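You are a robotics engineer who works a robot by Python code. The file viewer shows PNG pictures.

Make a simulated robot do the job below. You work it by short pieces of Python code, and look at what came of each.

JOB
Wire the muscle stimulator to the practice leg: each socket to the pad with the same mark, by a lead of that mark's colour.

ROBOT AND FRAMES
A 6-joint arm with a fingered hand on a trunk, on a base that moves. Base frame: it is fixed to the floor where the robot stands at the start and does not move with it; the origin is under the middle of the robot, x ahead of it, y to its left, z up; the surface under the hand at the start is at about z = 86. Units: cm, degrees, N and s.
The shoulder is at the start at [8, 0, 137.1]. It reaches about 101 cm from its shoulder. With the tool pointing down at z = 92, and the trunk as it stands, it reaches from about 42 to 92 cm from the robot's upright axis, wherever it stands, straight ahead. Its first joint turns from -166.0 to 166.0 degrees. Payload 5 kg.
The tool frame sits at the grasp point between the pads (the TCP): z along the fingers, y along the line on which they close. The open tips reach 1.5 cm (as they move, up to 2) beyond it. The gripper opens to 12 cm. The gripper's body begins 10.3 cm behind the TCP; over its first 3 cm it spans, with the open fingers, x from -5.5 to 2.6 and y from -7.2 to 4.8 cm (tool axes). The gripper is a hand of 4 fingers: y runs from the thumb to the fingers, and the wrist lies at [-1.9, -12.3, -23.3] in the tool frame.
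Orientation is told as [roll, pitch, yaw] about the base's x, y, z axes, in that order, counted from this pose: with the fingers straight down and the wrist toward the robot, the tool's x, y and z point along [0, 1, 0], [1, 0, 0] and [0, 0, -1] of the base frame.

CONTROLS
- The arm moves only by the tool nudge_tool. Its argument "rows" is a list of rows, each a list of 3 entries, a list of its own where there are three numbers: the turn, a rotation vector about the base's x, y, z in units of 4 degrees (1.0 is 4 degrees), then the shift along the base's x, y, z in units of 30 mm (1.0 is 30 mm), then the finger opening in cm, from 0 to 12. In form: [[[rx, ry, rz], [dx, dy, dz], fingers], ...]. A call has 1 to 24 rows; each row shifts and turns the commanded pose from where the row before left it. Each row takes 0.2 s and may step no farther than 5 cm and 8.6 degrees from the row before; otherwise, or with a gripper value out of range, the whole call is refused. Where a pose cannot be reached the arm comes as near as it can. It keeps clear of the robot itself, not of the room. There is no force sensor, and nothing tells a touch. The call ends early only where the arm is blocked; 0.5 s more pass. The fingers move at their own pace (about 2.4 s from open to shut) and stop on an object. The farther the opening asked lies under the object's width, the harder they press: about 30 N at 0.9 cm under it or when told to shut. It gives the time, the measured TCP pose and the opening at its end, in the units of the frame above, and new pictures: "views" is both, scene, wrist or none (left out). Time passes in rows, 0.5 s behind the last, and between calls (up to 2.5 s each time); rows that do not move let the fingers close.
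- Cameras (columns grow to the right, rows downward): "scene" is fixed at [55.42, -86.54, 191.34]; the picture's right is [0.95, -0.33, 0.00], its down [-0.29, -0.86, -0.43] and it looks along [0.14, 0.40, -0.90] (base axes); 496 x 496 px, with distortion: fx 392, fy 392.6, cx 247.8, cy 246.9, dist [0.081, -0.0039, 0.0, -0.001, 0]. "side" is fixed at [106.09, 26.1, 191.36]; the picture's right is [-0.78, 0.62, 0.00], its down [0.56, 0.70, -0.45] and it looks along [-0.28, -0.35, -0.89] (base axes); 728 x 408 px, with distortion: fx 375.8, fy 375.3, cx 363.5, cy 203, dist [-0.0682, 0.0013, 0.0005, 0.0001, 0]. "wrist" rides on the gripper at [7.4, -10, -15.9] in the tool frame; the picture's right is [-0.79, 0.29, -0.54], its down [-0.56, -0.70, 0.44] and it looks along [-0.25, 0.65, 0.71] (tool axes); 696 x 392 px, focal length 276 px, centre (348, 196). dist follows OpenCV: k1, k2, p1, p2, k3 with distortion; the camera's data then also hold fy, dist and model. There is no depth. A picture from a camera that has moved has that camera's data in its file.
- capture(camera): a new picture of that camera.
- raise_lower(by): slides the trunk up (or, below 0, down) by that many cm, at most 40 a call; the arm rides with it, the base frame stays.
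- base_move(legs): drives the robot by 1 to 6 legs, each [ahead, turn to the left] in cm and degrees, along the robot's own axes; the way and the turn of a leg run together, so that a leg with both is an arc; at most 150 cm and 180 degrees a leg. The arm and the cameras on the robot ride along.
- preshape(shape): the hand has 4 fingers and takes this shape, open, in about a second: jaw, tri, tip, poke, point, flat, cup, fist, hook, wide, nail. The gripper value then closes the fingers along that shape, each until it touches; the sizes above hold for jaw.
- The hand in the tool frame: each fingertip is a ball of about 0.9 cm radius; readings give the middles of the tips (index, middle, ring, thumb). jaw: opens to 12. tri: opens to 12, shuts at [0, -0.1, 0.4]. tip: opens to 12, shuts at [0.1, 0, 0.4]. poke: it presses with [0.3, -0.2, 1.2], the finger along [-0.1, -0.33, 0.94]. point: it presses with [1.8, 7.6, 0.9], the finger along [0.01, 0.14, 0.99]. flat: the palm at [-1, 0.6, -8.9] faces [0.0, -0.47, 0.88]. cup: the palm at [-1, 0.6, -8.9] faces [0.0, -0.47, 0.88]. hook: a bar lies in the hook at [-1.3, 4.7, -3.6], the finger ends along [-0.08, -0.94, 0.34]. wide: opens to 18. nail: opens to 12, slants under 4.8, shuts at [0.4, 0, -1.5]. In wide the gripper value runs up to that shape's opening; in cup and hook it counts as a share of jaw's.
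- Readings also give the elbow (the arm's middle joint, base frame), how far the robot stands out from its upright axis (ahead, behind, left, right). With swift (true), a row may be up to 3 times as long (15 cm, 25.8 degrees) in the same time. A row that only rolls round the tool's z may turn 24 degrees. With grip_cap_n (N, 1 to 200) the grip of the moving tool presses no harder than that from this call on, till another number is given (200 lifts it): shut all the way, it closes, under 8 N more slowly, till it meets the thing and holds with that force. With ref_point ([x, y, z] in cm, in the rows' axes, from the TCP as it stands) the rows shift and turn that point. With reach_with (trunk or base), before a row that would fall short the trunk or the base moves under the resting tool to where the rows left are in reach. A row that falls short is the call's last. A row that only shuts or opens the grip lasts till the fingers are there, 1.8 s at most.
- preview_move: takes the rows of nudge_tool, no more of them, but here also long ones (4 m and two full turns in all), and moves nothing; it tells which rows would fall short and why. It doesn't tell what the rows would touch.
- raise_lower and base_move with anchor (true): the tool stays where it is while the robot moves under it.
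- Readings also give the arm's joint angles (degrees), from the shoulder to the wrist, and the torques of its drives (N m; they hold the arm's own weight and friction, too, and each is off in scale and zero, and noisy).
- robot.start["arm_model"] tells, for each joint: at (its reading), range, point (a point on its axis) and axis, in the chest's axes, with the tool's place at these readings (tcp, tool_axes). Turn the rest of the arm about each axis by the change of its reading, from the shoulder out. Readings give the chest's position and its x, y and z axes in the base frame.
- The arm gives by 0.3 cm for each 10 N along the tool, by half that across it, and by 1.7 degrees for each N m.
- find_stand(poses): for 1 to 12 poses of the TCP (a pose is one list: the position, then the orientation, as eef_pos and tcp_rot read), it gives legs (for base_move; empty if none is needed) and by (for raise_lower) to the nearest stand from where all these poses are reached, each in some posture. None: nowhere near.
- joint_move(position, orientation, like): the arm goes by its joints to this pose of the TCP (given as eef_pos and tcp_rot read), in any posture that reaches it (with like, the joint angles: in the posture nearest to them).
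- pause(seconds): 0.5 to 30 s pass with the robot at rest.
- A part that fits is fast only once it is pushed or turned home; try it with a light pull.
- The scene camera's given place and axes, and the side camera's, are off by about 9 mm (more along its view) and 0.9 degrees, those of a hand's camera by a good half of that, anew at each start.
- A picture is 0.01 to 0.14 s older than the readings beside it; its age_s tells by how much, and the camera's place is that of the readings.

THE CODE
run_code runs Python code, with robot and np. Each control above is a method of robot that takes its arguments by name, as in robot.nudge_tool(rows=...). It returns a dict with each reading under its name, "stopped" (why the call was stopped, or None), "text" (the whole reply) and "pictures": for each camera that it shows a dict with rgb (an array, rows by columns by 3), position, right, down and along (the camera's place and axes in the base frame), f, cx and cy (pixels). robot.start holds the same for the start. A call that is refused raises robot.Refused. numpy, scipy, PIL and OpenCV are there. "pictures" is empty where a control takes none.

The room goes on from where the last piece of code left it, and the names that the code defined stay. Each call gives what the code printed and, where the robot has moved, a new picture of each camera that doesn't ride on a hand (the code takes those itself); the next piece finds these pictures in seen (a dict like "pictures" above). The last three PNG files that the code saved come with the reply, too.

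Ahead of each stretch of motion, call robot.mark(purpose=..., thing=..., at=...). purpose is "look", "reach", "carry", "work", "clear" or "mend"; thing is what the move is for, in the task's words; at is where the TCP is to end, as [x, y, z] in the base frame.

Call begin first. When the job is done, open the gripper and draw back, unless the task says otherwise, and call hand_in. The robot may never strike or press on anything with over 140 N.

Request:
begin()

```text
The code runs in /workdir/runs/start0.
time_s: 0.0
eef_pos: [59.84, -39.15, 118.15]
tcp_rot: [0.0, -0.2, 0.0]
width: 11.97
shape: jaw
fingertips: [[0.83, 6.87, 0.43], [-1.46, 6.9, 0.54], [-3.53, 6.89, 0.06], [-0.02, -6.98, 0.17]]
joint angles: [46.2, 52.7, 0.0, 93.1, 28.7, -115.2, -26.6]
joint torques: [0.04, 20.03, 1.03, 7.51, 0.74, 0.85, 0.0]
elbow: [31.83, -25.01, 115.68]
trunk travel left (down, up): [-65.1, 18.9]
robot x, y, heading: [0.38, -0.04, 0.1]
stands out: [69.0, 29.6, 33.8, 46.6]
chest position: [-0.01, -0.01, 137.13]
chest axes: [[1.0, 0.0, -0.0001], [0.0, 1.0, 0.0002], [0.0001, -0.0002, 1.0]]
at 0 s; pictures: scene, side
```

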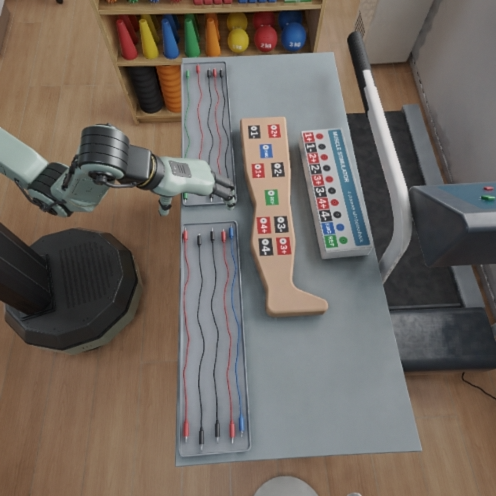

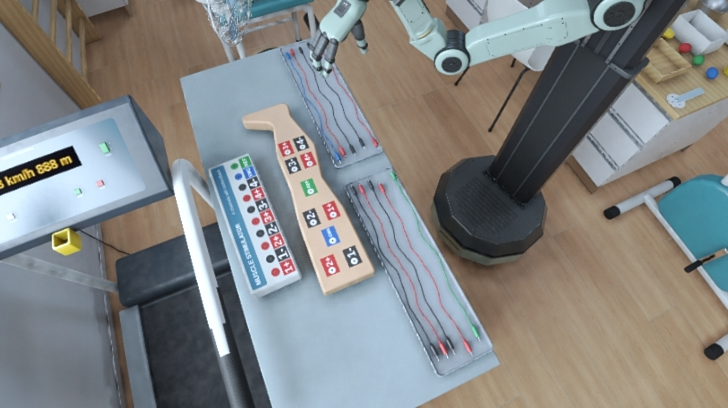

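```python
import cv2, json
from PIL import Image
print(robot.start.keys())
for k,v in robot.start.items():
    if k not in('pictures','text'): print(k,v)
P={}
for c in ['scene','side','wrist']:
    r=robot.capture(camera=c)
    P[c]=r['pictures'][c]
    print(c,{k:v for k,v in P[c].items() if k!='rgb'},P[c]['rgb'].shape)
def up(img,box,s,name):
    x0,y0,x1,y1=box
    im=cv2.resize(img[y0:y1,x0:x1],None,fx=s,fy=s,interpolation=cv2.INTER_CUBIC)
    Image.fromarray(im).save(name)
up(P['scene']['rgb'],(170,50,390,330),5,'a.png')
up(P['side']['rgb'],(200,30,510,390),4,'b.png')
up(P['wrist']['rgb'],(0,0,696,392),2,'c.png')
```

```text
dict_keys(['stopped', 'text', 'time_s', 'eef_pos', 'tcp_rot', 'width', 'shape', 'fingertips', 'joint angles', 'joint torques', 'elbow', 'trunk travel left (down, up)', 'robot x, y, heading', 'stands out', 'chest position', 'chest axes', 'pictures', 'arm_model'])
stopped None
time_s 0.0
eef_pos [59.84, -39.15, 118.15]
tcp_rot [0.0, -0.2, 0.0]
width 11.97
shape jaw
fingertips [[0.83, 6.87, 0.43], [-1.46, 6.9, 0.54], [-3.53, 6.89, 0.06], [-0.02, -6.98, 0.17]]
joint angles [46.2, 52.7, 0.0, 93.1, 28.7, -115.2, -26.6]
joint torques [0.04, 20.03, 1.03, 7.51, 0.74, 0.85, 0.0]
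elbow [31.83, -25.01, 115.68]
trunk travel left (down, up) [-65.1, 18.9]
robot x, y, heading [0.38, -0.04, 0.1]
stands out [69.0, 29.6, 33.8, 46.6]
chest position [-0.01, -0.01, 137.13]
chest axes [[1.0, 0.0, -0.0001], [0.0, 1.0, 0.0002], [0.0001, -0.0002, 1.0]]
arm_model {'at': [46.21, 52.72, 0.0, 93.08, 28.72, -115.17, -26.65], 'range': [[-164.0, 164.0], [-66.0, 124.0], [0.0, 0.0], [2.0, 147.0], [-164.0, 164.0], [-115.0, 115.0], [-172.0, 172.0]], 'point': [[7.99, 0.02, 10.51], [7.99, 0.02, 0.01], [14.71, -6.99, -7.39], [32.03, -25.06, -21.57], [38.47, -31.78, -14.74], [47.46, -41.16, 4.37], [51.68, -41.16, -1.21]], 'axis': [[0.0001, -0.0002, -1.0], [-0.7219, -0.692, 0.0], [0.0, 0.0, 0.0], [-0.7219, -0.692, 0.0], [0.3889, -0.4057, 0.8272], [-0.3581, -0.8938, -0.27], [0.6029, -0.0005, -0.7978]], 'slides': [False, False, False, False, False, False, False], 'tcp': [59.79, -39.23, -18.91], 'tool_axes': [[0.0003, 1.0, -0.0004], [1.0, -0.0002, 0.0014], [0.0014, -0.0004, -1.0]]}
scene {'position': array([ 55.42, -86.54, 191.34]), 'right': array([ 0.9455, -0.3257,  0.    ]), 'down': array([-0.2947, -0.8556, -0.4256]), 'along': array([ 0.1386,  0.4024, -0.9049]), 'f': 392.0, 'cx': 247.8, 'cy': 246.9, 'fy': 392.6, 'dist': array([ 0.081 , -0.0039,  0.    , -0.001 ,  0.    ]), 'model': 'radial', 'age_s': 0.069} (496, 496, 3)
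side {'position': array([106.09,  26.1 , 191.36]), 'right': array([-0.782 ,  0.6233,  0.    ]), 'down': array([ 0.5573,  0.6992, -0.4479]), 'along': array([-0.2792, -0.3502, -0.8941]), 'f': 375.8, 'cx': 363.5, 'cy': 203.0, 'fy': 375.3, 'dist': array([-0.0682,  0.0013,  0.0005,  0.0001,  0.    ]), 'model': 'radial', 'age_s': 0.125} (408, 728, 3)
wrist {'position': array([ 49.77, -31.83, 134.05]), 'right': array([ 0.2874, -0.788 ,  0.5444]), 'down': array([-0.699 , -0.5612, -0.4433]), 'along': array([ 0.6547, -0.2532, -0.7122]), 'f': 276.4, 'cx': 348.0, 'cy': 196.0, 'age_s': 0.018} (392, 696, 3)
at 0 s; pictures: a.png, b.png, c.png
```

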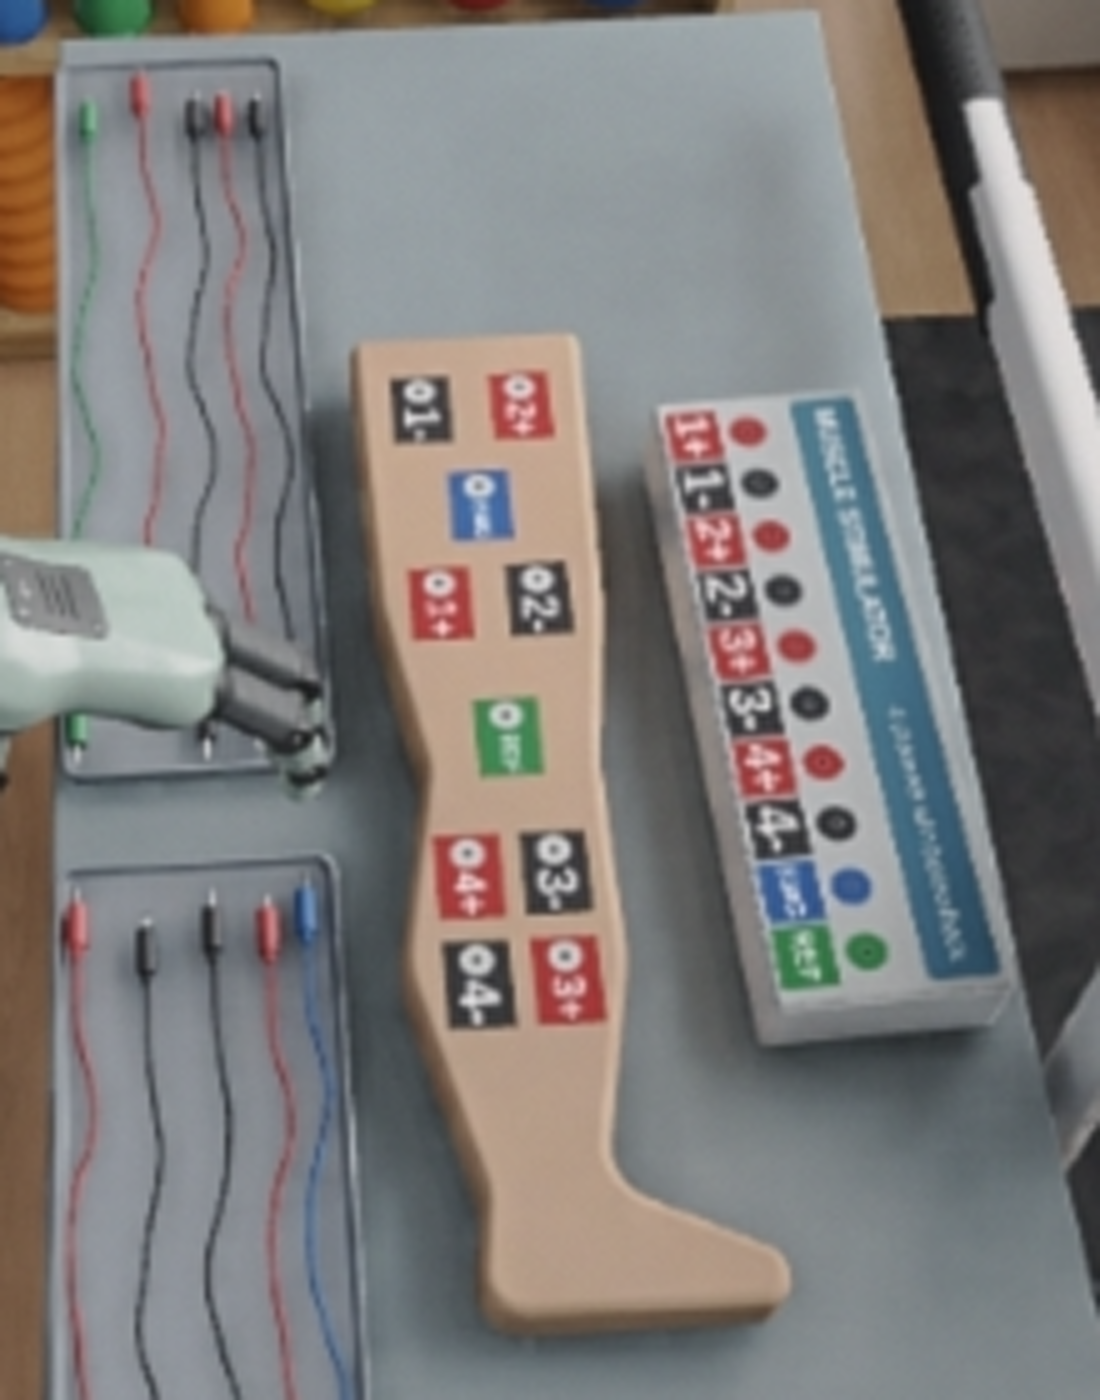

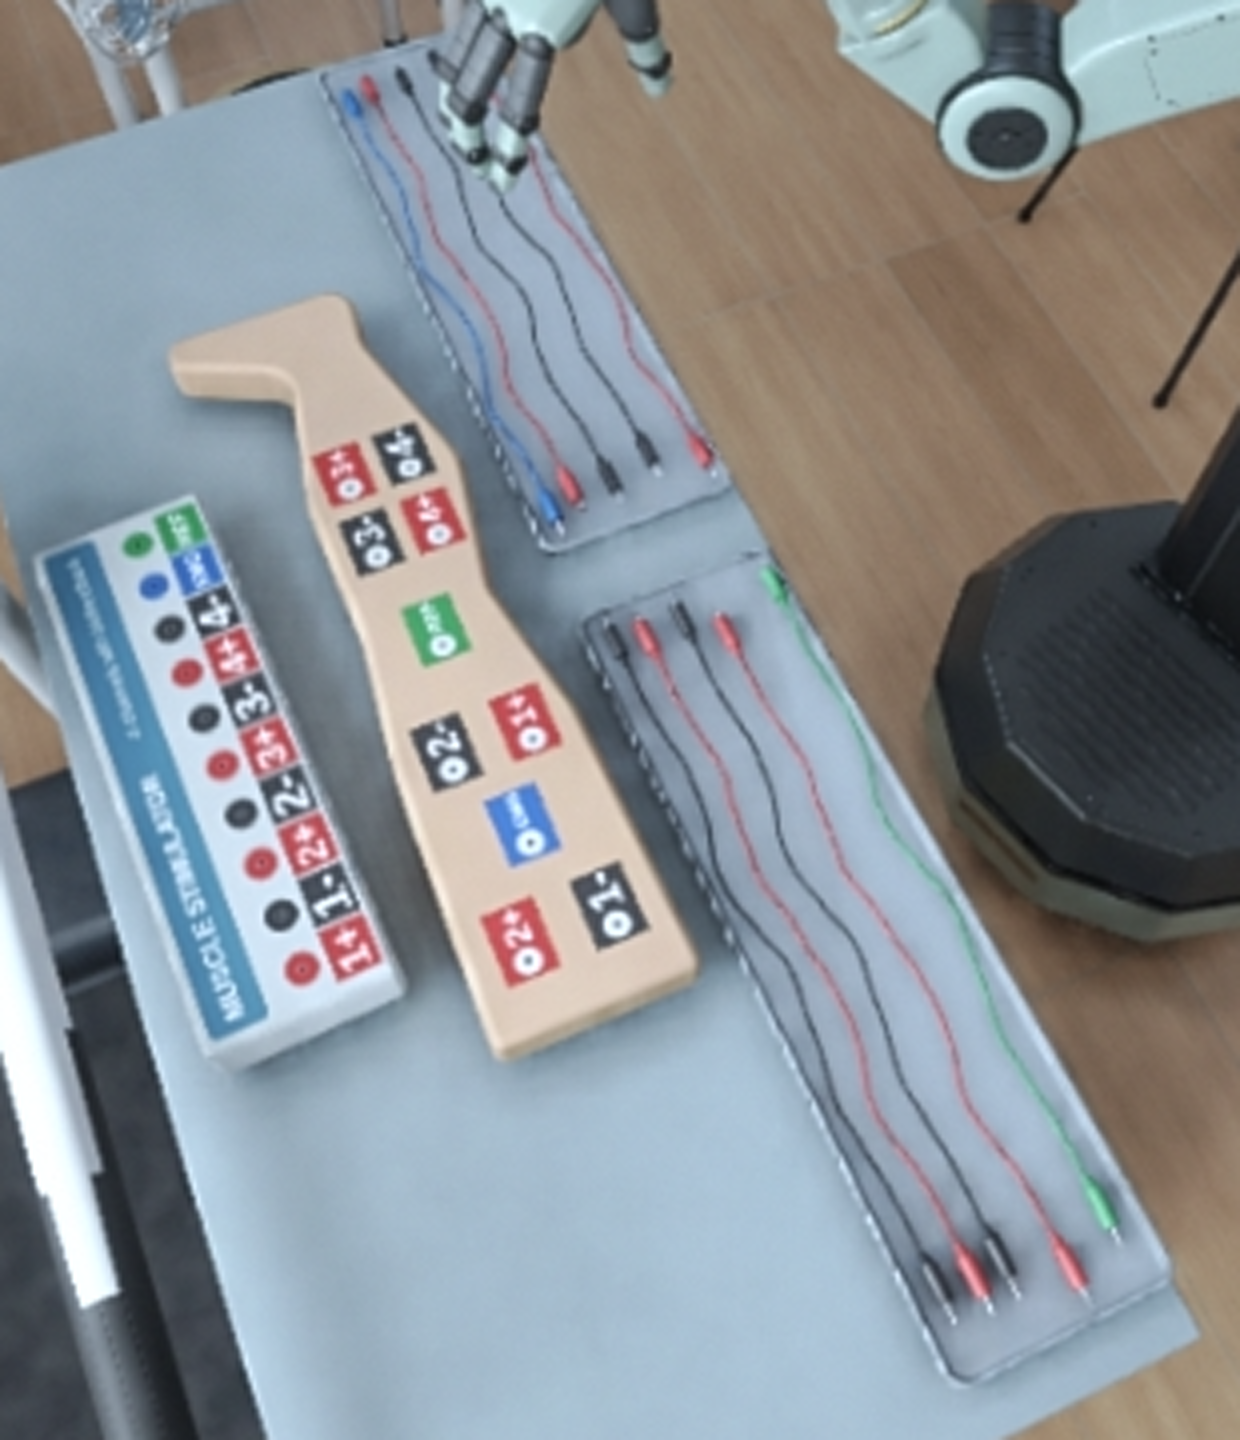

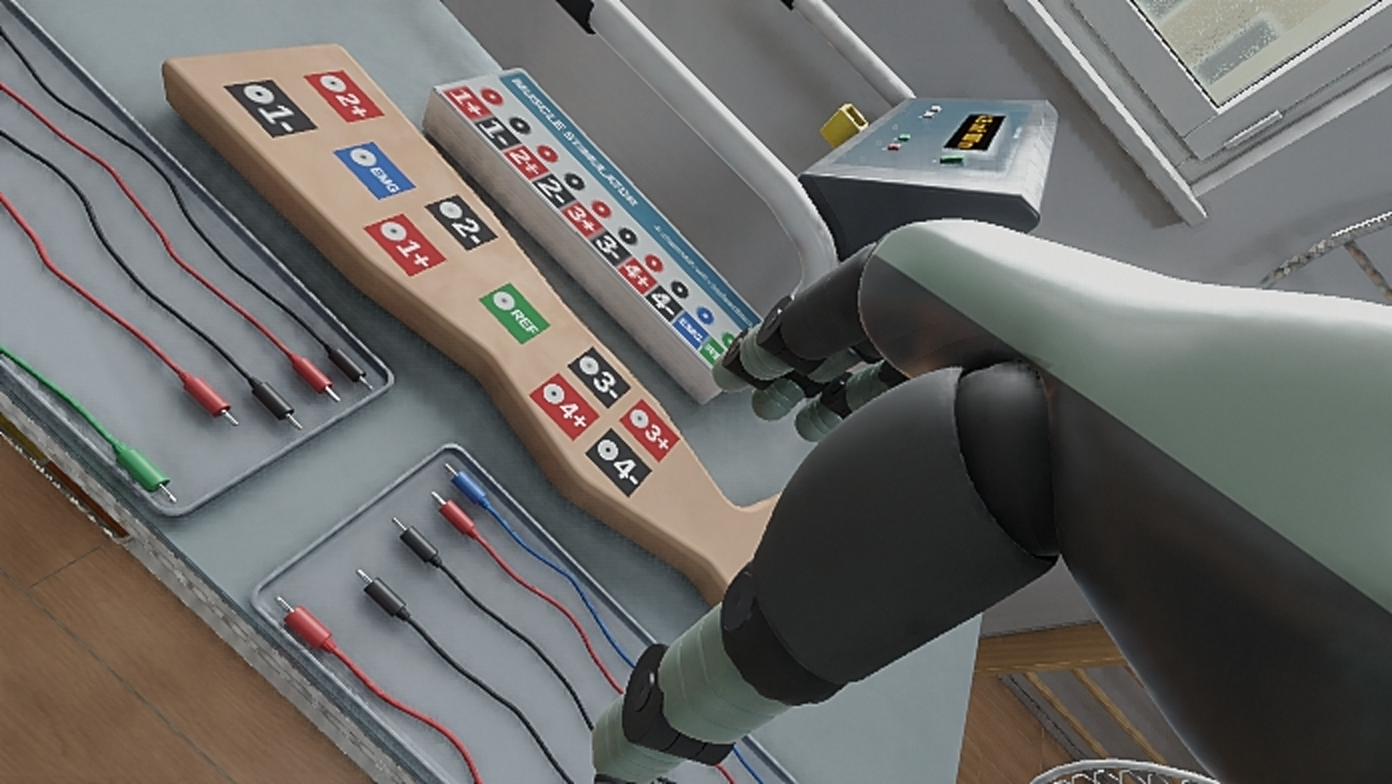

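```python
def avg(c,n=8):
    ims=[]
    for i in range(n):
        p=robot.capture(camera=c)['pictures'][c]; ims.append(p['rgb'].astype(np.float32))
    q=dict(p); q['rgb']=np.clip(np.mean(ims,0)+.5,0,255).astype(np.uint8); q['f32']=np.mean(ims,0)
    return q
P0={c:avg(c,12) for c in ['scene','side','wrist']}
def up(img,box,s,name,grid=None):
    x0,y0,x1,y1=box
    im=cv2.resize(img[y0:y1,x0:x1],None,fx=s,fy=s,interpolation=cv2.INTER_CUBIC).copy()
    if grid:
        for x in range((x0//grid+1)*grid,x1,grid):
            X=int((x-x0+.5)*s); cv2.line(im,(X,0),(X,8),(255,255,0),1); cv2.putText(im,str(x),(X-10,20),0,0.4,(255,255,0),1)
        for y in range((y0//grid+1)*grid,y1,grid):
            Y=int((y-y0+.5)*s); cv2.line(im,(0,Y),(8,Y),(255,255,0),1); cv2.putText(im,str(y),(10,Y+4),0,0.4,(255,255,0),1)
    if name: Image.fromarray(im).save(name)
    return im
_=up(P0['wrist']['rgb'],(40,150,280,350),6,'a.png',10)
_=up(P0['wrist']['rgb'],(100,10,390,260),5,'b.png',10)
_=up(P0['scene']['rgb'],(170,330,290,480),8,'c.png',10)
r=robot.capture(camera='wrist'); print(r['text'])
```

```text
taken
at 0 s; pictures: a.png, b.png, c.png
```

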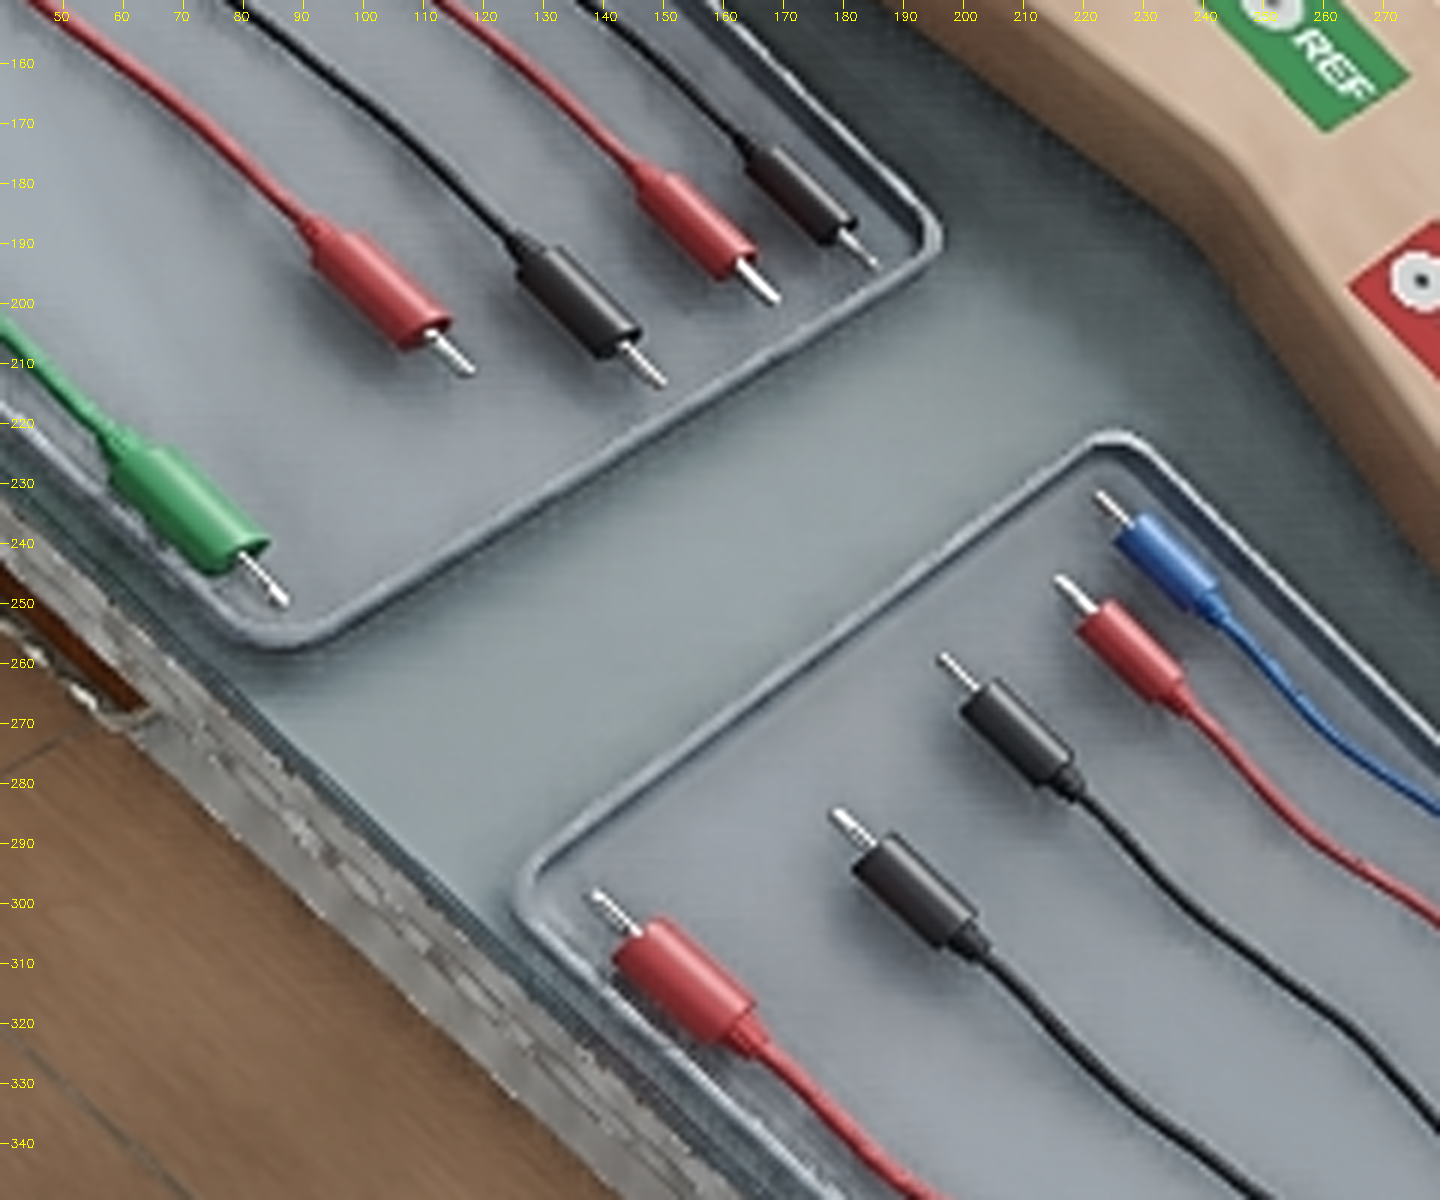

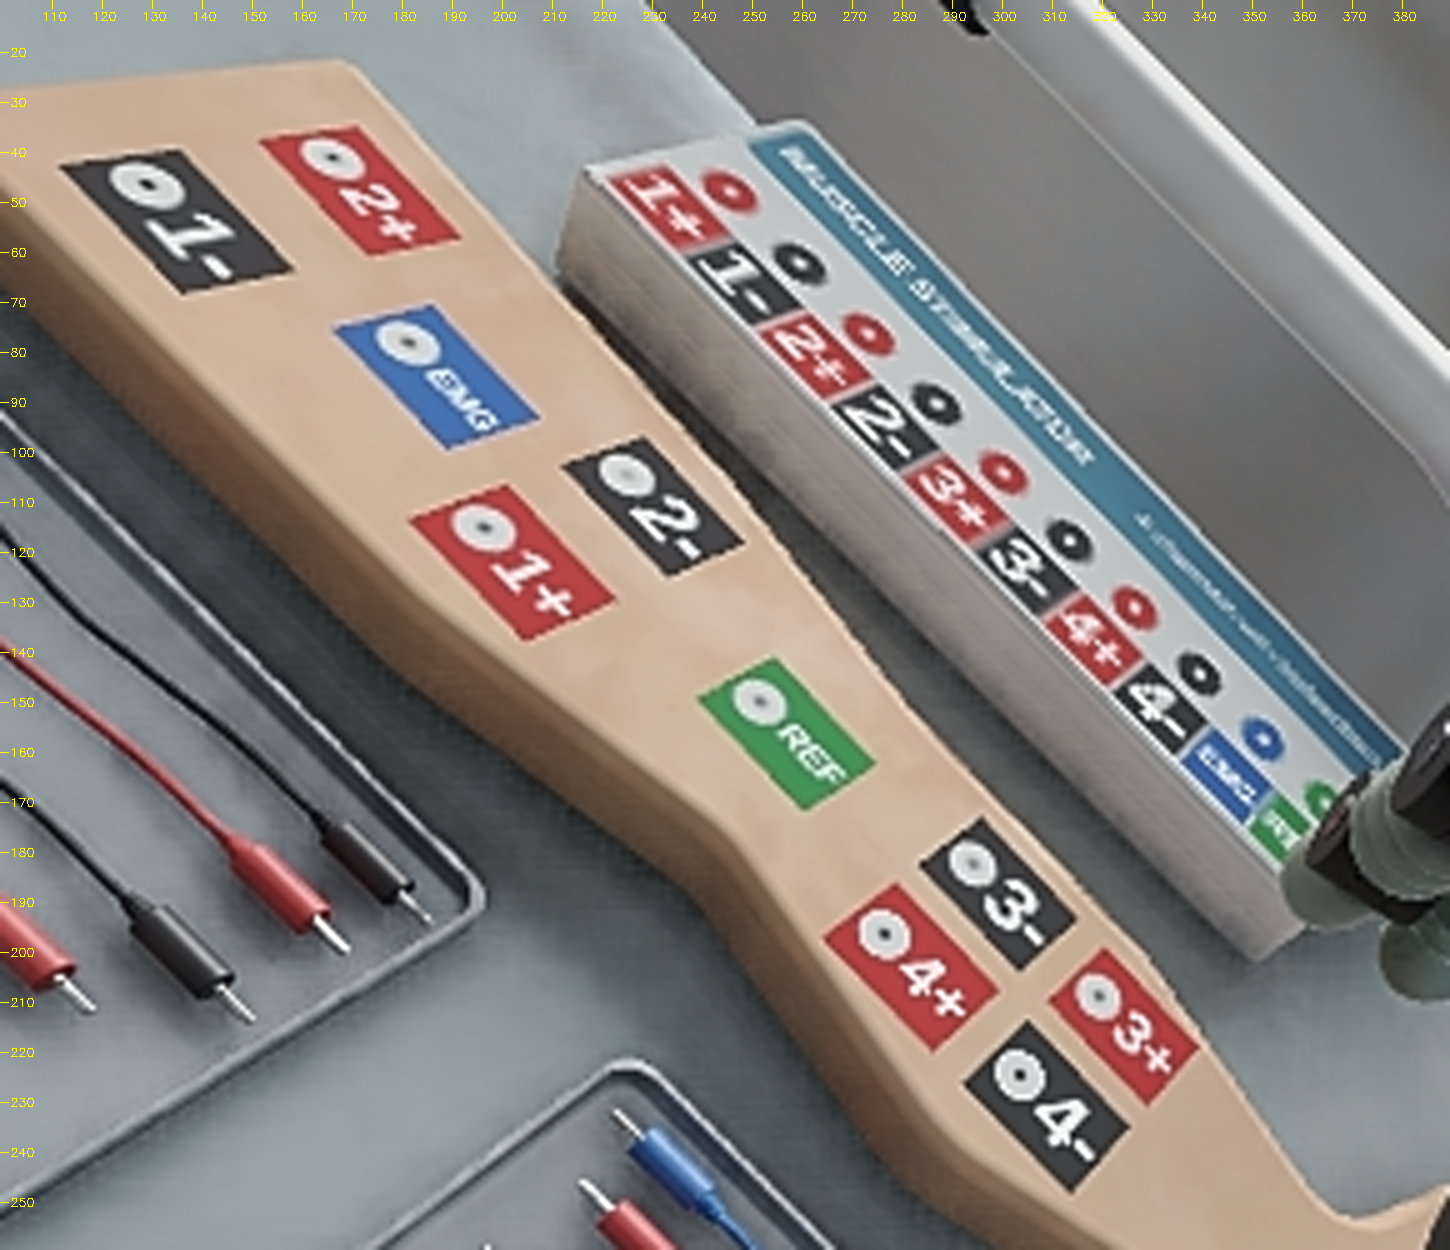

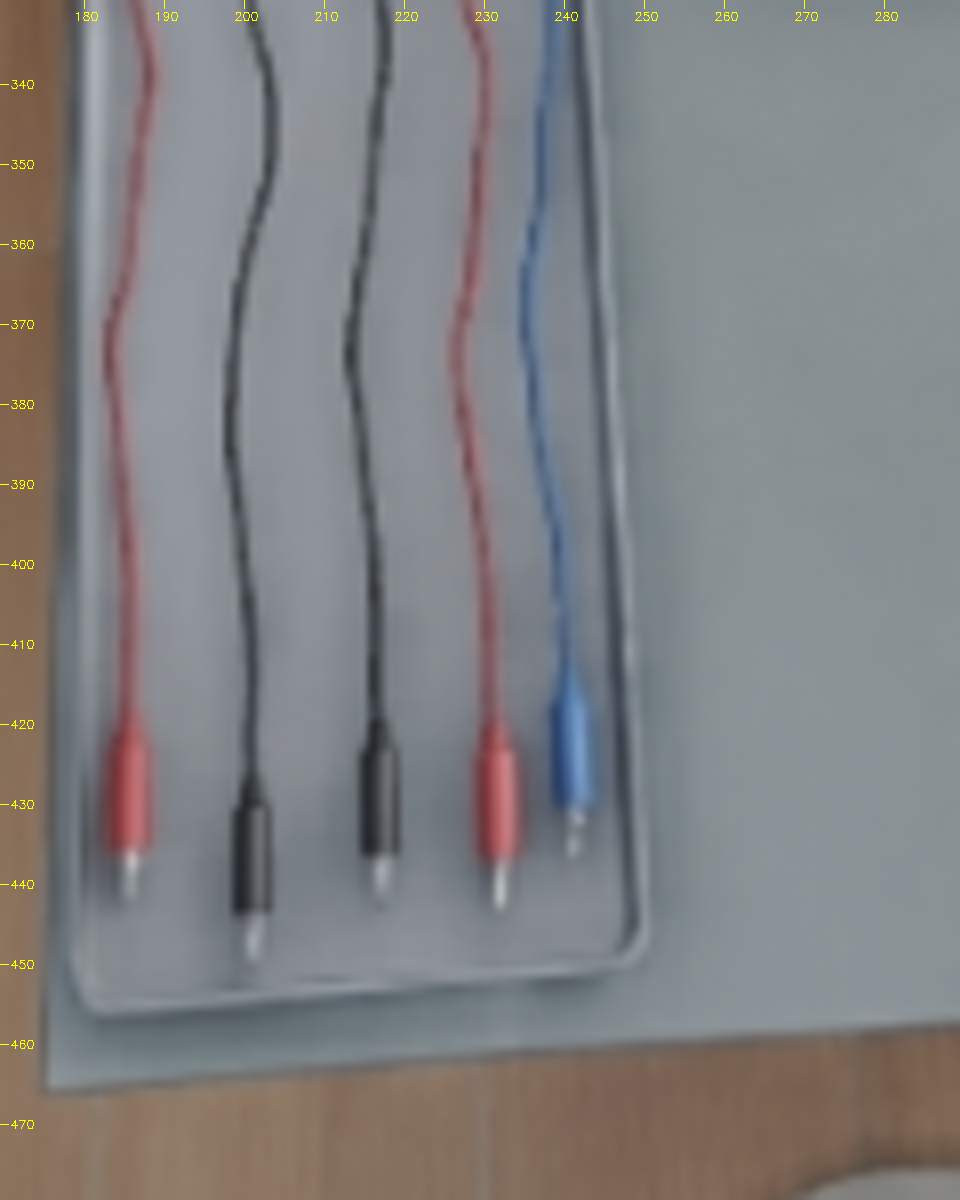

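```python
from scipy.spatial.transform import Rotation as Rot
from scipy.optimize import least_squares
np.set_printoptions(precision=2,suppress=True,linewidth=160)
def camof(p):
    R=np.array([p['right'],p['down'],p['along']],float).T
    U,_,Vt=np.linalg.svd(R); R=U@Vt
    return dict(R=R,t=np.array(p['position'],float),f=p['f'],fy=p.get('fy',p['f']),cx=p['cx'],cy=p['cy'],dist=np.array(p.get('dist',np.zeros(5)),float))
def proj(c,X):
    X=np.atleast_2d(X); Y=(X-c['t'])@c['R']; x=Y[:,0]/Y[:,2]; y=Y[:,1]/Y[:,2]
    k1,k2,p1,p2,k3=c['dist']; r2=x*x+y*y; g=1+k1*r2+k2*r2**2+k3*r2**3
    xd=x*g+2*p1*x*y+p2*(r2+2*x*x); yd=y*g+p1*(r2+2*y*y)+2*p2*x*y
    return np.c_[c['f']*xd+c['cx'],c['fy']*yd+c['cy']]
def ray(c,uv):
    uv=np.atleast_2d(np.array(uv,float))
    K=np.array([[c['f'],0,c['cx']],[0,c['fy'],c['cy']],[0,0,1]])
    n=cv2.undistortPoints(uv.reshape(-1,1,2),K,c['dist']).reshape(-1,2)
    d=np.c_[n,np.ones(len(n))]@c['R'].T
    return d/np.linalg.norm(d,axis=1)[:,None]
def onz(c,uv,z):
    d=ray(c,uv); return c['t']+d*((z-c['t'][2])/d[:,2])[:,None]
def tri(obs):
    A=np.zeros((3,3));b=np.zeros(3)
    for c,uv in obs:
        d=ray(c,uv)[0]; M=np.eye(3)-np.outer(d,d); A+=M; b+=M@c['t']
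    return np.linalg.solve(A,b)
marks=['1+','1-','2+','2-','3+','3-','4+','4-','EMG','REF']
def cv(d,s,o): return {k:np.array(v)/s+np.array(o)-.5 for k,v in d.items()}
O={}
O['wrist']=cv({'p1-':(147,184),'p2+':(332,157),'pEMG':(408,343),'p1+':(485,527),'p2-':(626,474),'pREF':(759,701),'p3-':(973,863),'p4+':(884,934),'p3+':(1098,996),'p4-':(1020,1075),
 's1+':(730,191),'s1-':(799,264),'s2+':(868,334),'s2-':(936,404),'s3+':(1004,473),'s3-':(1070,540),'s4+':(1135,608),'s4-':(1199,674),'sEMG':(1263,739)},5,(100,10))
O['scene']=cv({'p1-':(420,391),'p2+':(520,387),'pEMG':(479,486),'p1+':(439,583),'p2-':(538,579),'pREF':(506,715),'p4+':(467,853),'p3-':(555,850),'p4-':(477,961),'p3+':(566,957),
 **dict(zip(['s'+m for m in marks],[(748,431),(759,484),(771,537),(783,591),(796,647),(809,704),(823,763),(836,824),(851,887),(866,951)]))},5,(170,50))
O['side']=cv({'p1-':(620,921),'p2+':(528,963),'pEMG':(530,842),'p1+':(532,738),'p2-':(454,769),'pREF':(443,645),'p4+':(439,534),'p3-':(377,555),'p4-':(410,467),'p3+':(350,486),
 **dict(zip(['s'+m for m in marks],[(302,968),(281,915),(261,863),(241,813),(223,765),(204,717),(187,672),(170,628),(153,585),(138,543)]))},4,(200,30))
C0={k:camof(P0[k]) for k in P0}
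X0={}
for k in O['scene']:
    ob=[(C0[c],O[c][k]) for c in O if k in O[c]]
    X0[k]=tri(ob); print(k,X0[k],[ (proj(c,X0[k])[0]-uv).round(1) for c,uv in ob])
_=up(P0['side']['rgb'],(270,30,400,200),8,'a.png',10)
_=up(P0['side']['rgb'],(400,290,510,385),10,'b.png',10)
_=up(P0['scene']['rgb'],(170,50,260,260),7,'c.png',10)
```

```text
p1- [87.34 -0.82 91.04] [array([3. , 6.2]), array([ 1.2, -3. ]), array([ 1.4, -0.5])]
p2+ [93.97 -2.41 90.77] [array([2.3, 6. ]), array([ 1.7, -3.2]), array([ 1.9, -0.7])]
pEMG [88.57 -9.38 90.85] [array([2.3, 5.3]), array([ 1.8, -2.8]), array([ 2. , -0.4])]
p1+ [ 83.6  -15.82  90.87] [array([2.1, 4.7]), array([ 2. , -2.5]), array([ 2. , -0.3])]
p2- [ 89.6  -17.43  90.82] [array([1.6, 4.7]), array([ 1.9, -2.7]), array([ 1.8, -0.3])]
pREF [ 84.26 -26.37  90.75] [array([1.3, 3.9]), array([ 2.4, -2.2]), array([ 2. , -0.2])]
p4+ [ 78.74 -34.79  90.71] [array([1. , 3.1]), array([ 2.6, -1.6]), array([ 2. , -0.1])]
p3- [ 83.72 -36.21  90.75] [array([1. , 3.3]), array([ 2.6, -1.9]), array([ 2., -0.])]
p4- [ 76.9  -41.65  90.63] [array([0.7, 2.8]), array([ 2.8, -1.4]), array([ 1.9, -0. ])]
p3+ [ 81.8  -43.03  90.75] [array([0.9, 2.9]), array([ 2.8, -1.7]), array([1.9, 0.1])]
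s1+ [106.38 -11.45  91.68] [array([0.8, 4.8]), array([ 2.3, -3.3]), array([ 2.1, -0.8])]
s1- [105.45 -15.57  91.58] [array([0.7, 4.6]), array([ 2.5, -3.3]), array([ 2.2, -0.7])]
s2+ [104.52 -19.69  91.61] [array([0.6, 4.4]), array([ 2.6, -3.2]), array([ 2.1, -0.6])]
s2- [103.6  -23.8   91.61] [array([0.5, 4.1]), array([ 2.8, -3.1]), array([ 2.2, -0.5])]
s3+ [102.68 -27.92  91.58] [array([0.1, 3.8]), array([ 2.9, -2.9]), array([ 2. , -0.6])]
s3- [101.73 -32.05  91.65] [array([0.2, 3.6]), array([ 3. , -2.8]), array([ 2.2, -0.4])]
s4+ [100.82 -36.16  91.6 ] [array([0.1, 3.3]), array([ 3.1, -2.6]), array([ 2.1, -0.4])]
s4- [ 99.87 -40.28  91.59] [array([-0. ,  3.1]), array([ 3.4, -2.5]), array([ 2.2, -0.4])]
sEMG [ 98.96 -44.43  91.6 ] [array([-0.1,  2.9]), array([ 3.5, -2.3]), array([ 2.3, -0.4])]
sREF [ 97.82 -48.84  91.06] [array([ 3. , -0.1]), array([ 2.7, -0.3])]
at 0 s; pictures: a.png, b.png, c.png
```

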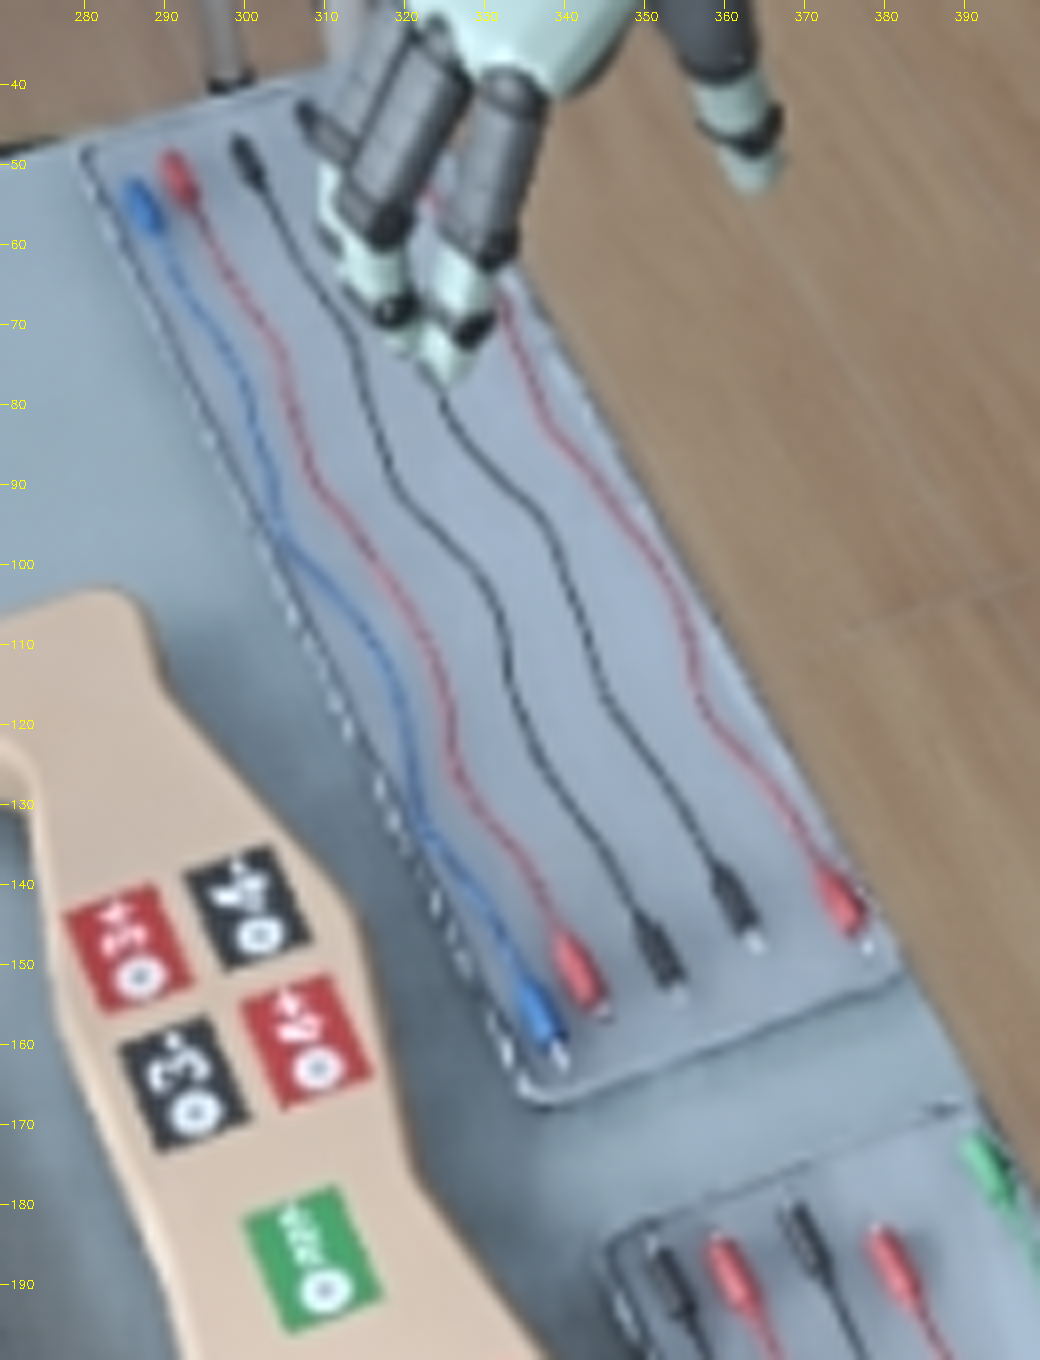

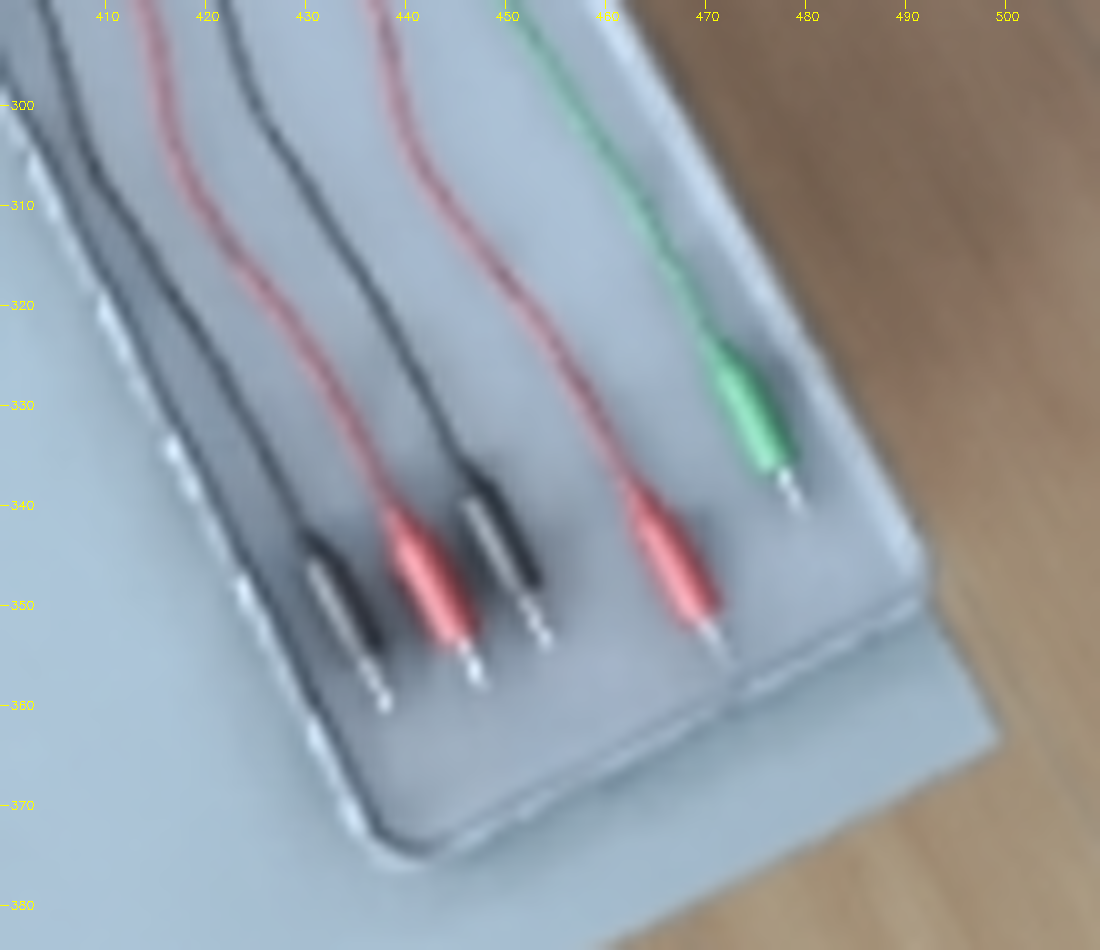

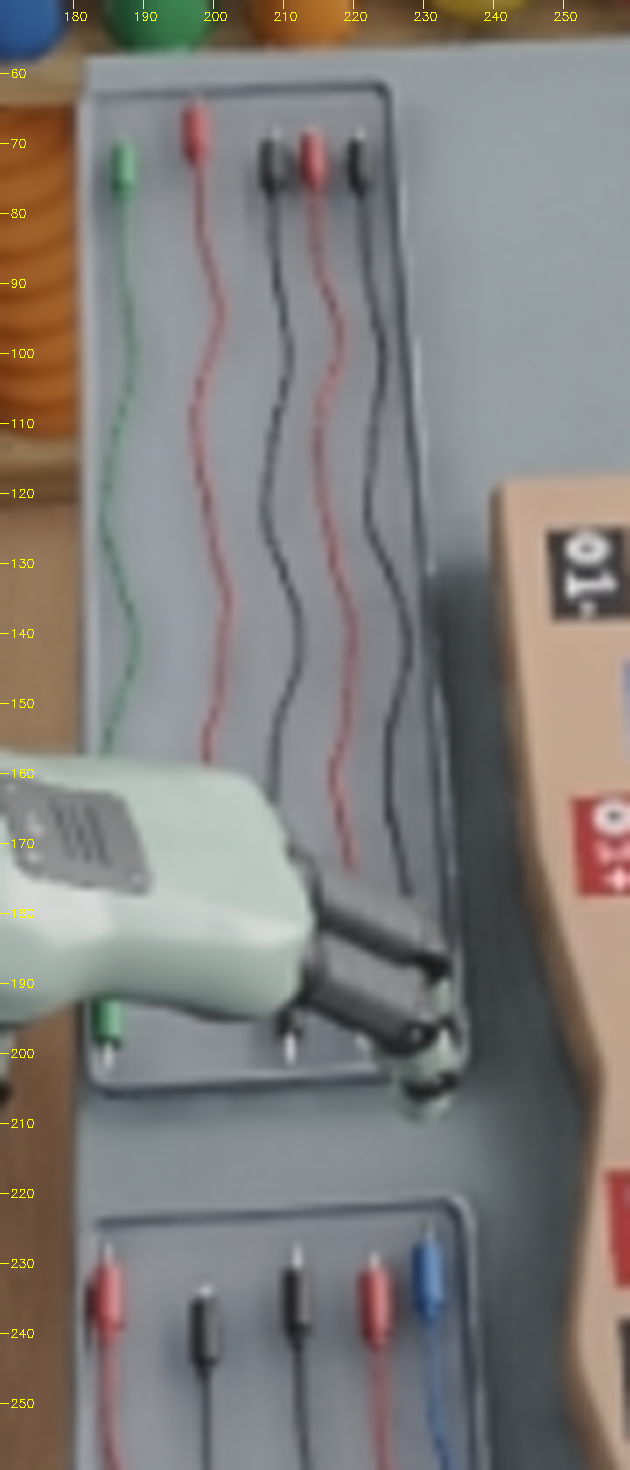

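```python
O['wrist'].update(cv({'L5n':(188,513),'L4n':(381,292),'L3n':(579,304),'L2n':(696,228),'L1n':(800,197),'R1n':(1167,562),'R2n':(1131,651),'R3n':(1019,732),'R4n':(914,891),'R5n':(683,981)},6,(40,150)))
O['scene'].update(cv({'L5f':(123,168),'L4f':(196,133),'L3f':(274,165),'L2f':(313,160),'L1f':(358,165),'R5n':(107,1296),'R4n':(204,1331),'R3n':(296,1299),'R2n':(375,1303),'R1n':(428,1278)},7,(170,50)))
O['scene'].update(cv({'R5f':(129,795),'R4f':(252,857),'R3f':(379,801),'R2f':(497,803),'R1f':(571,755)},8,(170,330)))
O['side'].update(cv({'R1f':(143,205),'R2f':(179,177),'R3f':(246,163),'R1n':(540,1012),'R2n':(580,975),'R3n':(661,962),'R4n':(735,903),'R5n':(841,901),'L1n':(672,1282),'L2n':(731,1268),'L3n':(806,1238),'L4n':(892,1260),'L5n':(989,1166)},8,(270,30)))
O['side'].update(cv({'L1f':(343,603),'L2f':(432,588),'L3f':(503,543),'L4f':(675,568),'L5f':(753,414)},10,(400,290)))
names=sorted(set(sum([list(O[c]) for c in O],[])))
def adj(c,p):
    d=dict(c); d['R']=c['R']@Rot.from_rotvec(np.radians(p[:3])).as_matrix(); d['t']=c['t']+c['R']@p[3:6]; return d
def grp(k): return 0 if k[0]=='p' else 1 if k[0]=='s' else 2
cams=['wrist','scene','side']
def unpack(x):
    C={c:adj(C0[c],x[6*i:6*i+6]) for i,c in enumerate(cams)}
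    z=x[18:21]; X={k:np.r_[x[21+2*i:23+2*i],z[grp(k)]] for i,k in enumerate(names)}
    return C,X
def res(x):
    C,X=unpack(x); r=[]
    for c in cams:
        ks=list(O[c]); r.append(((proj(C[c],np.array([X[k] for k in ks]))-np.array([O[c][k] for k in ks]))/np.array([.25 if grp(k)<2 else .5 for k in ks])[:,None]).ravel())
    r.append(x[:18]/np.array([.3]*3+[.3]*3+([.55]*3+[.5,.5,.8])*2))
    return np.concatenate(r)
z0=[90.8,91.6,87]
x0=np.r_[np.zeros(18),z0,np.concatenate([onz(C0['scene'],O['scene'][k],z0[grp(k)])[0,:2] if k in O['scene'] else onz(C0['side'],O['side'][k],z0[grp(k)])[0,:2] for k in names])]
s=least_squares(res,x0); C1,X1=unpack(s.x)
print(s.x[:21].reshape(-1,3), np.sqrt(np.mean(s.fun**2)), np.sqrt(np.diag(np.linalg.inv(s.jac.T@s.jac)))[:23])
v=X1['s1+']-X1['sREF']; print('stim dir',np.degrees(np.arctan2(-v[0],v[1])),np.linalg.norm(v)/9)
for l in ['L1','L2','L3','L4','L5','R1','R2','R3','R4','R5']:
    v=X1[l+'f']-X1[l+'n']; print(l,X1[l+'n'],X1[l+'f'],np.linalg.norm(v),np.degrees(np.arctan(-v[0]/v[1])))
for k in names:
    if grp(k)<2: print(k,X1[k])
zt=s.x[20]-1.0
print('table',onz(C1['scene'],[(175.5,465.5),(421,449),(333.5,52),(181.5,57.5)],zt))
# plug dims
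w=lambda p:np.array(p)/6+np.array([40,150])-.5
for a,b,t in [((137,470),(238,558),(285,603)),((337,250),(425,335),(473,372)),((873,850),(955,932),(833,811)),((637,937),(730,1025),(593,891))]:
    q=onz(C1['wrist'],[w(a),w(b),w(t)],s.x[20]); print(np.linalg.norm(q[0]-q[1]),np.linalg.norm(q[2]-q[0]),np.linalg.norm(q[2]-q[1]))
```

```text
[[-0.03  0.02 -0.19]
 [ 0.04 -0.01  0.22]
 [ 0.47  0.41 -0.45]
 [-0.41 -0.26 -0.81]
 [ 0.2   0.4   0.15]
 [ 0.06 -0.05  0.18]
 [91.82 92.64 87.96]] 0.4255808548809253 [0.2  0.19 0.16 0.26 0.26 0.26 0.12 0.21 0.21 0.38 0.34 0.51 0.14 0.2  0.22 0.38 0.38 0.55 0.42 0.43 0.45 0.43 0.47]
stim dir -12.956858353925575 4.192369639313094
L1 [ 72.34 -19.83  87.96] [85.41 30.55 87.96] 52.04856481117446 -14.542564749581935
L2 [ 70.13 -18.69  87.96] [83.33 31.73 87.96] 52.117549491577556 -14.676286519215573
L3 [ 66.97 -18.14  87.96] [81.17 32.07 87.96] 52.17906723551289 -15.789966280702918
L4 [ 64.96 -15.12  87.96] [78.05 35.44 87.96] 52.22252500163686 -14.512826871102371
L5 [ 59.16 -16.09  87.96] [73.66 34.03 87.96] 52.17430135245877 -16.132047852009613
R1 [ 68.79 -33.1   87.96] [ 55.4  -83.32  87.96] 51.97725040244267 -14.928388300372818
R2 [ 66.26 -33.61  87.96] [ 52.93 -83.82  87.96] 51.94769004045039 -14.86793454457504
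R3 [ 63.17 -32.4   87.96] [ 49.67 -82.63  87.96] 52.00969685055335 -15.036362571975179
R4 [ 58.99 -32.57  87.96] [ 45.72 -82.79  87.96] 51.9401264438144 -14.806802050734603
R5 [ 55.49 -29.71  87.96] [ 42.71 -80.04  87.96] 51.924313371791214 -14.245822148197108
p1+ [ 83.36 -15.56  91.82]
p1- [87.17 -0.6  91.82]
p2+ [93.67 -2.25 91.82]
p2- [ 89.3  -17.15  91.82]
p3+ [ 81.5  -42.48  91.82]
p3- [ 83.41 -35.74  91.82]
p4+ [ 78.46 -34.38  91.82]
p4- [ 76.61 -41.13  91.82]
pEMG [88.3  -9.16 91.82]
pREF [ 83.96 -26.03  91.82]
s1+ [106.02 -11.2   92.64]
s1- [105.05 -15.29  92.64]
s2+ [104.12 -19.37  92.64]
s2- [103.19 -23.46  92.64]
s3+ [102.26 -27.55  92.64]
s3- [101.34 -31.63  92.64]
s4+ [100.39 -35.72  92.64]
s4- [ 99.44 -39.79  92.64]
sEMG [ 98.53 -43.9   92.64]
sREF [ 97.56 -47.97  92.64]
table [[  38.6   -86.4    86.96]
 [  93.8  -101.3    86.96]
 [ 129.75   28.56   86.96]
 [  74.03   43.78   86.96]]
2.6553278165585184 3.9776130951205446 1.3229537885047333
2.7076804381863675 4.004885197313945 1.3020399402171146
2.6995154851817835 1.2902118804143776 3.9896759114398987
2.7324803158468964 1.3569616578525696 4.08873059407489
at 0 s; pictures: none, as the robot has not moved
```

```python
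robot.mark(purpose='reach',thing='plug of the first lead',at=[62,-80,88])
r=robot.preshape(shape='nail'); print(r['text'])
Q={c:avg(c,6) for c in ['scene','side','wrist']}
_=up(Q['wrist']['rgb'],(0,0,696,392),2,'a.png')
_=up(Q['scene']['rgb'],(110,130,260,240),8,'b.png',10)
_=up(Q['side']['rgb'],(280,0,420,100),8,'c.png',10)
```

```text
time_s: 0.9
eef_pos: [59.83, -39.16, 118.16]
tcp_rot: [0.0, -0.2, 0.0]
width: 11.61
shape: nail
fingertips: [[-0.06, 6.5, 0.54], [-1.21, -0.4, -5.04], [-3.3, -0.92, -6.29], [-0.06, -6.99, 0.18]]
joint angles: [46.2, 52.7, 0.0, 93.1, 28.7, -115.2, -26.6]
joint torques: [0.0, 19.72, 0.91, 7.53, 0.73, 0.81, -0.04]
elbow: [31.83, -25.01, 115.68]
trunk travel left (down, up): [-65.1, 18.9]
robot x, y, heading: [0.38, -0.04, 0.1]
stands out: [67.4, 29.6, 33.8, 46.6]
chest position: [-0.02, -0.01, 137.13]
chest axes: [[1.0, 0.0, 0.0], [0.0, 1.0, 0.0002], [0.0, -0.0002, 1.0]]
at 1 s; pictures: scene, side, a.png, b.png, c.png
```

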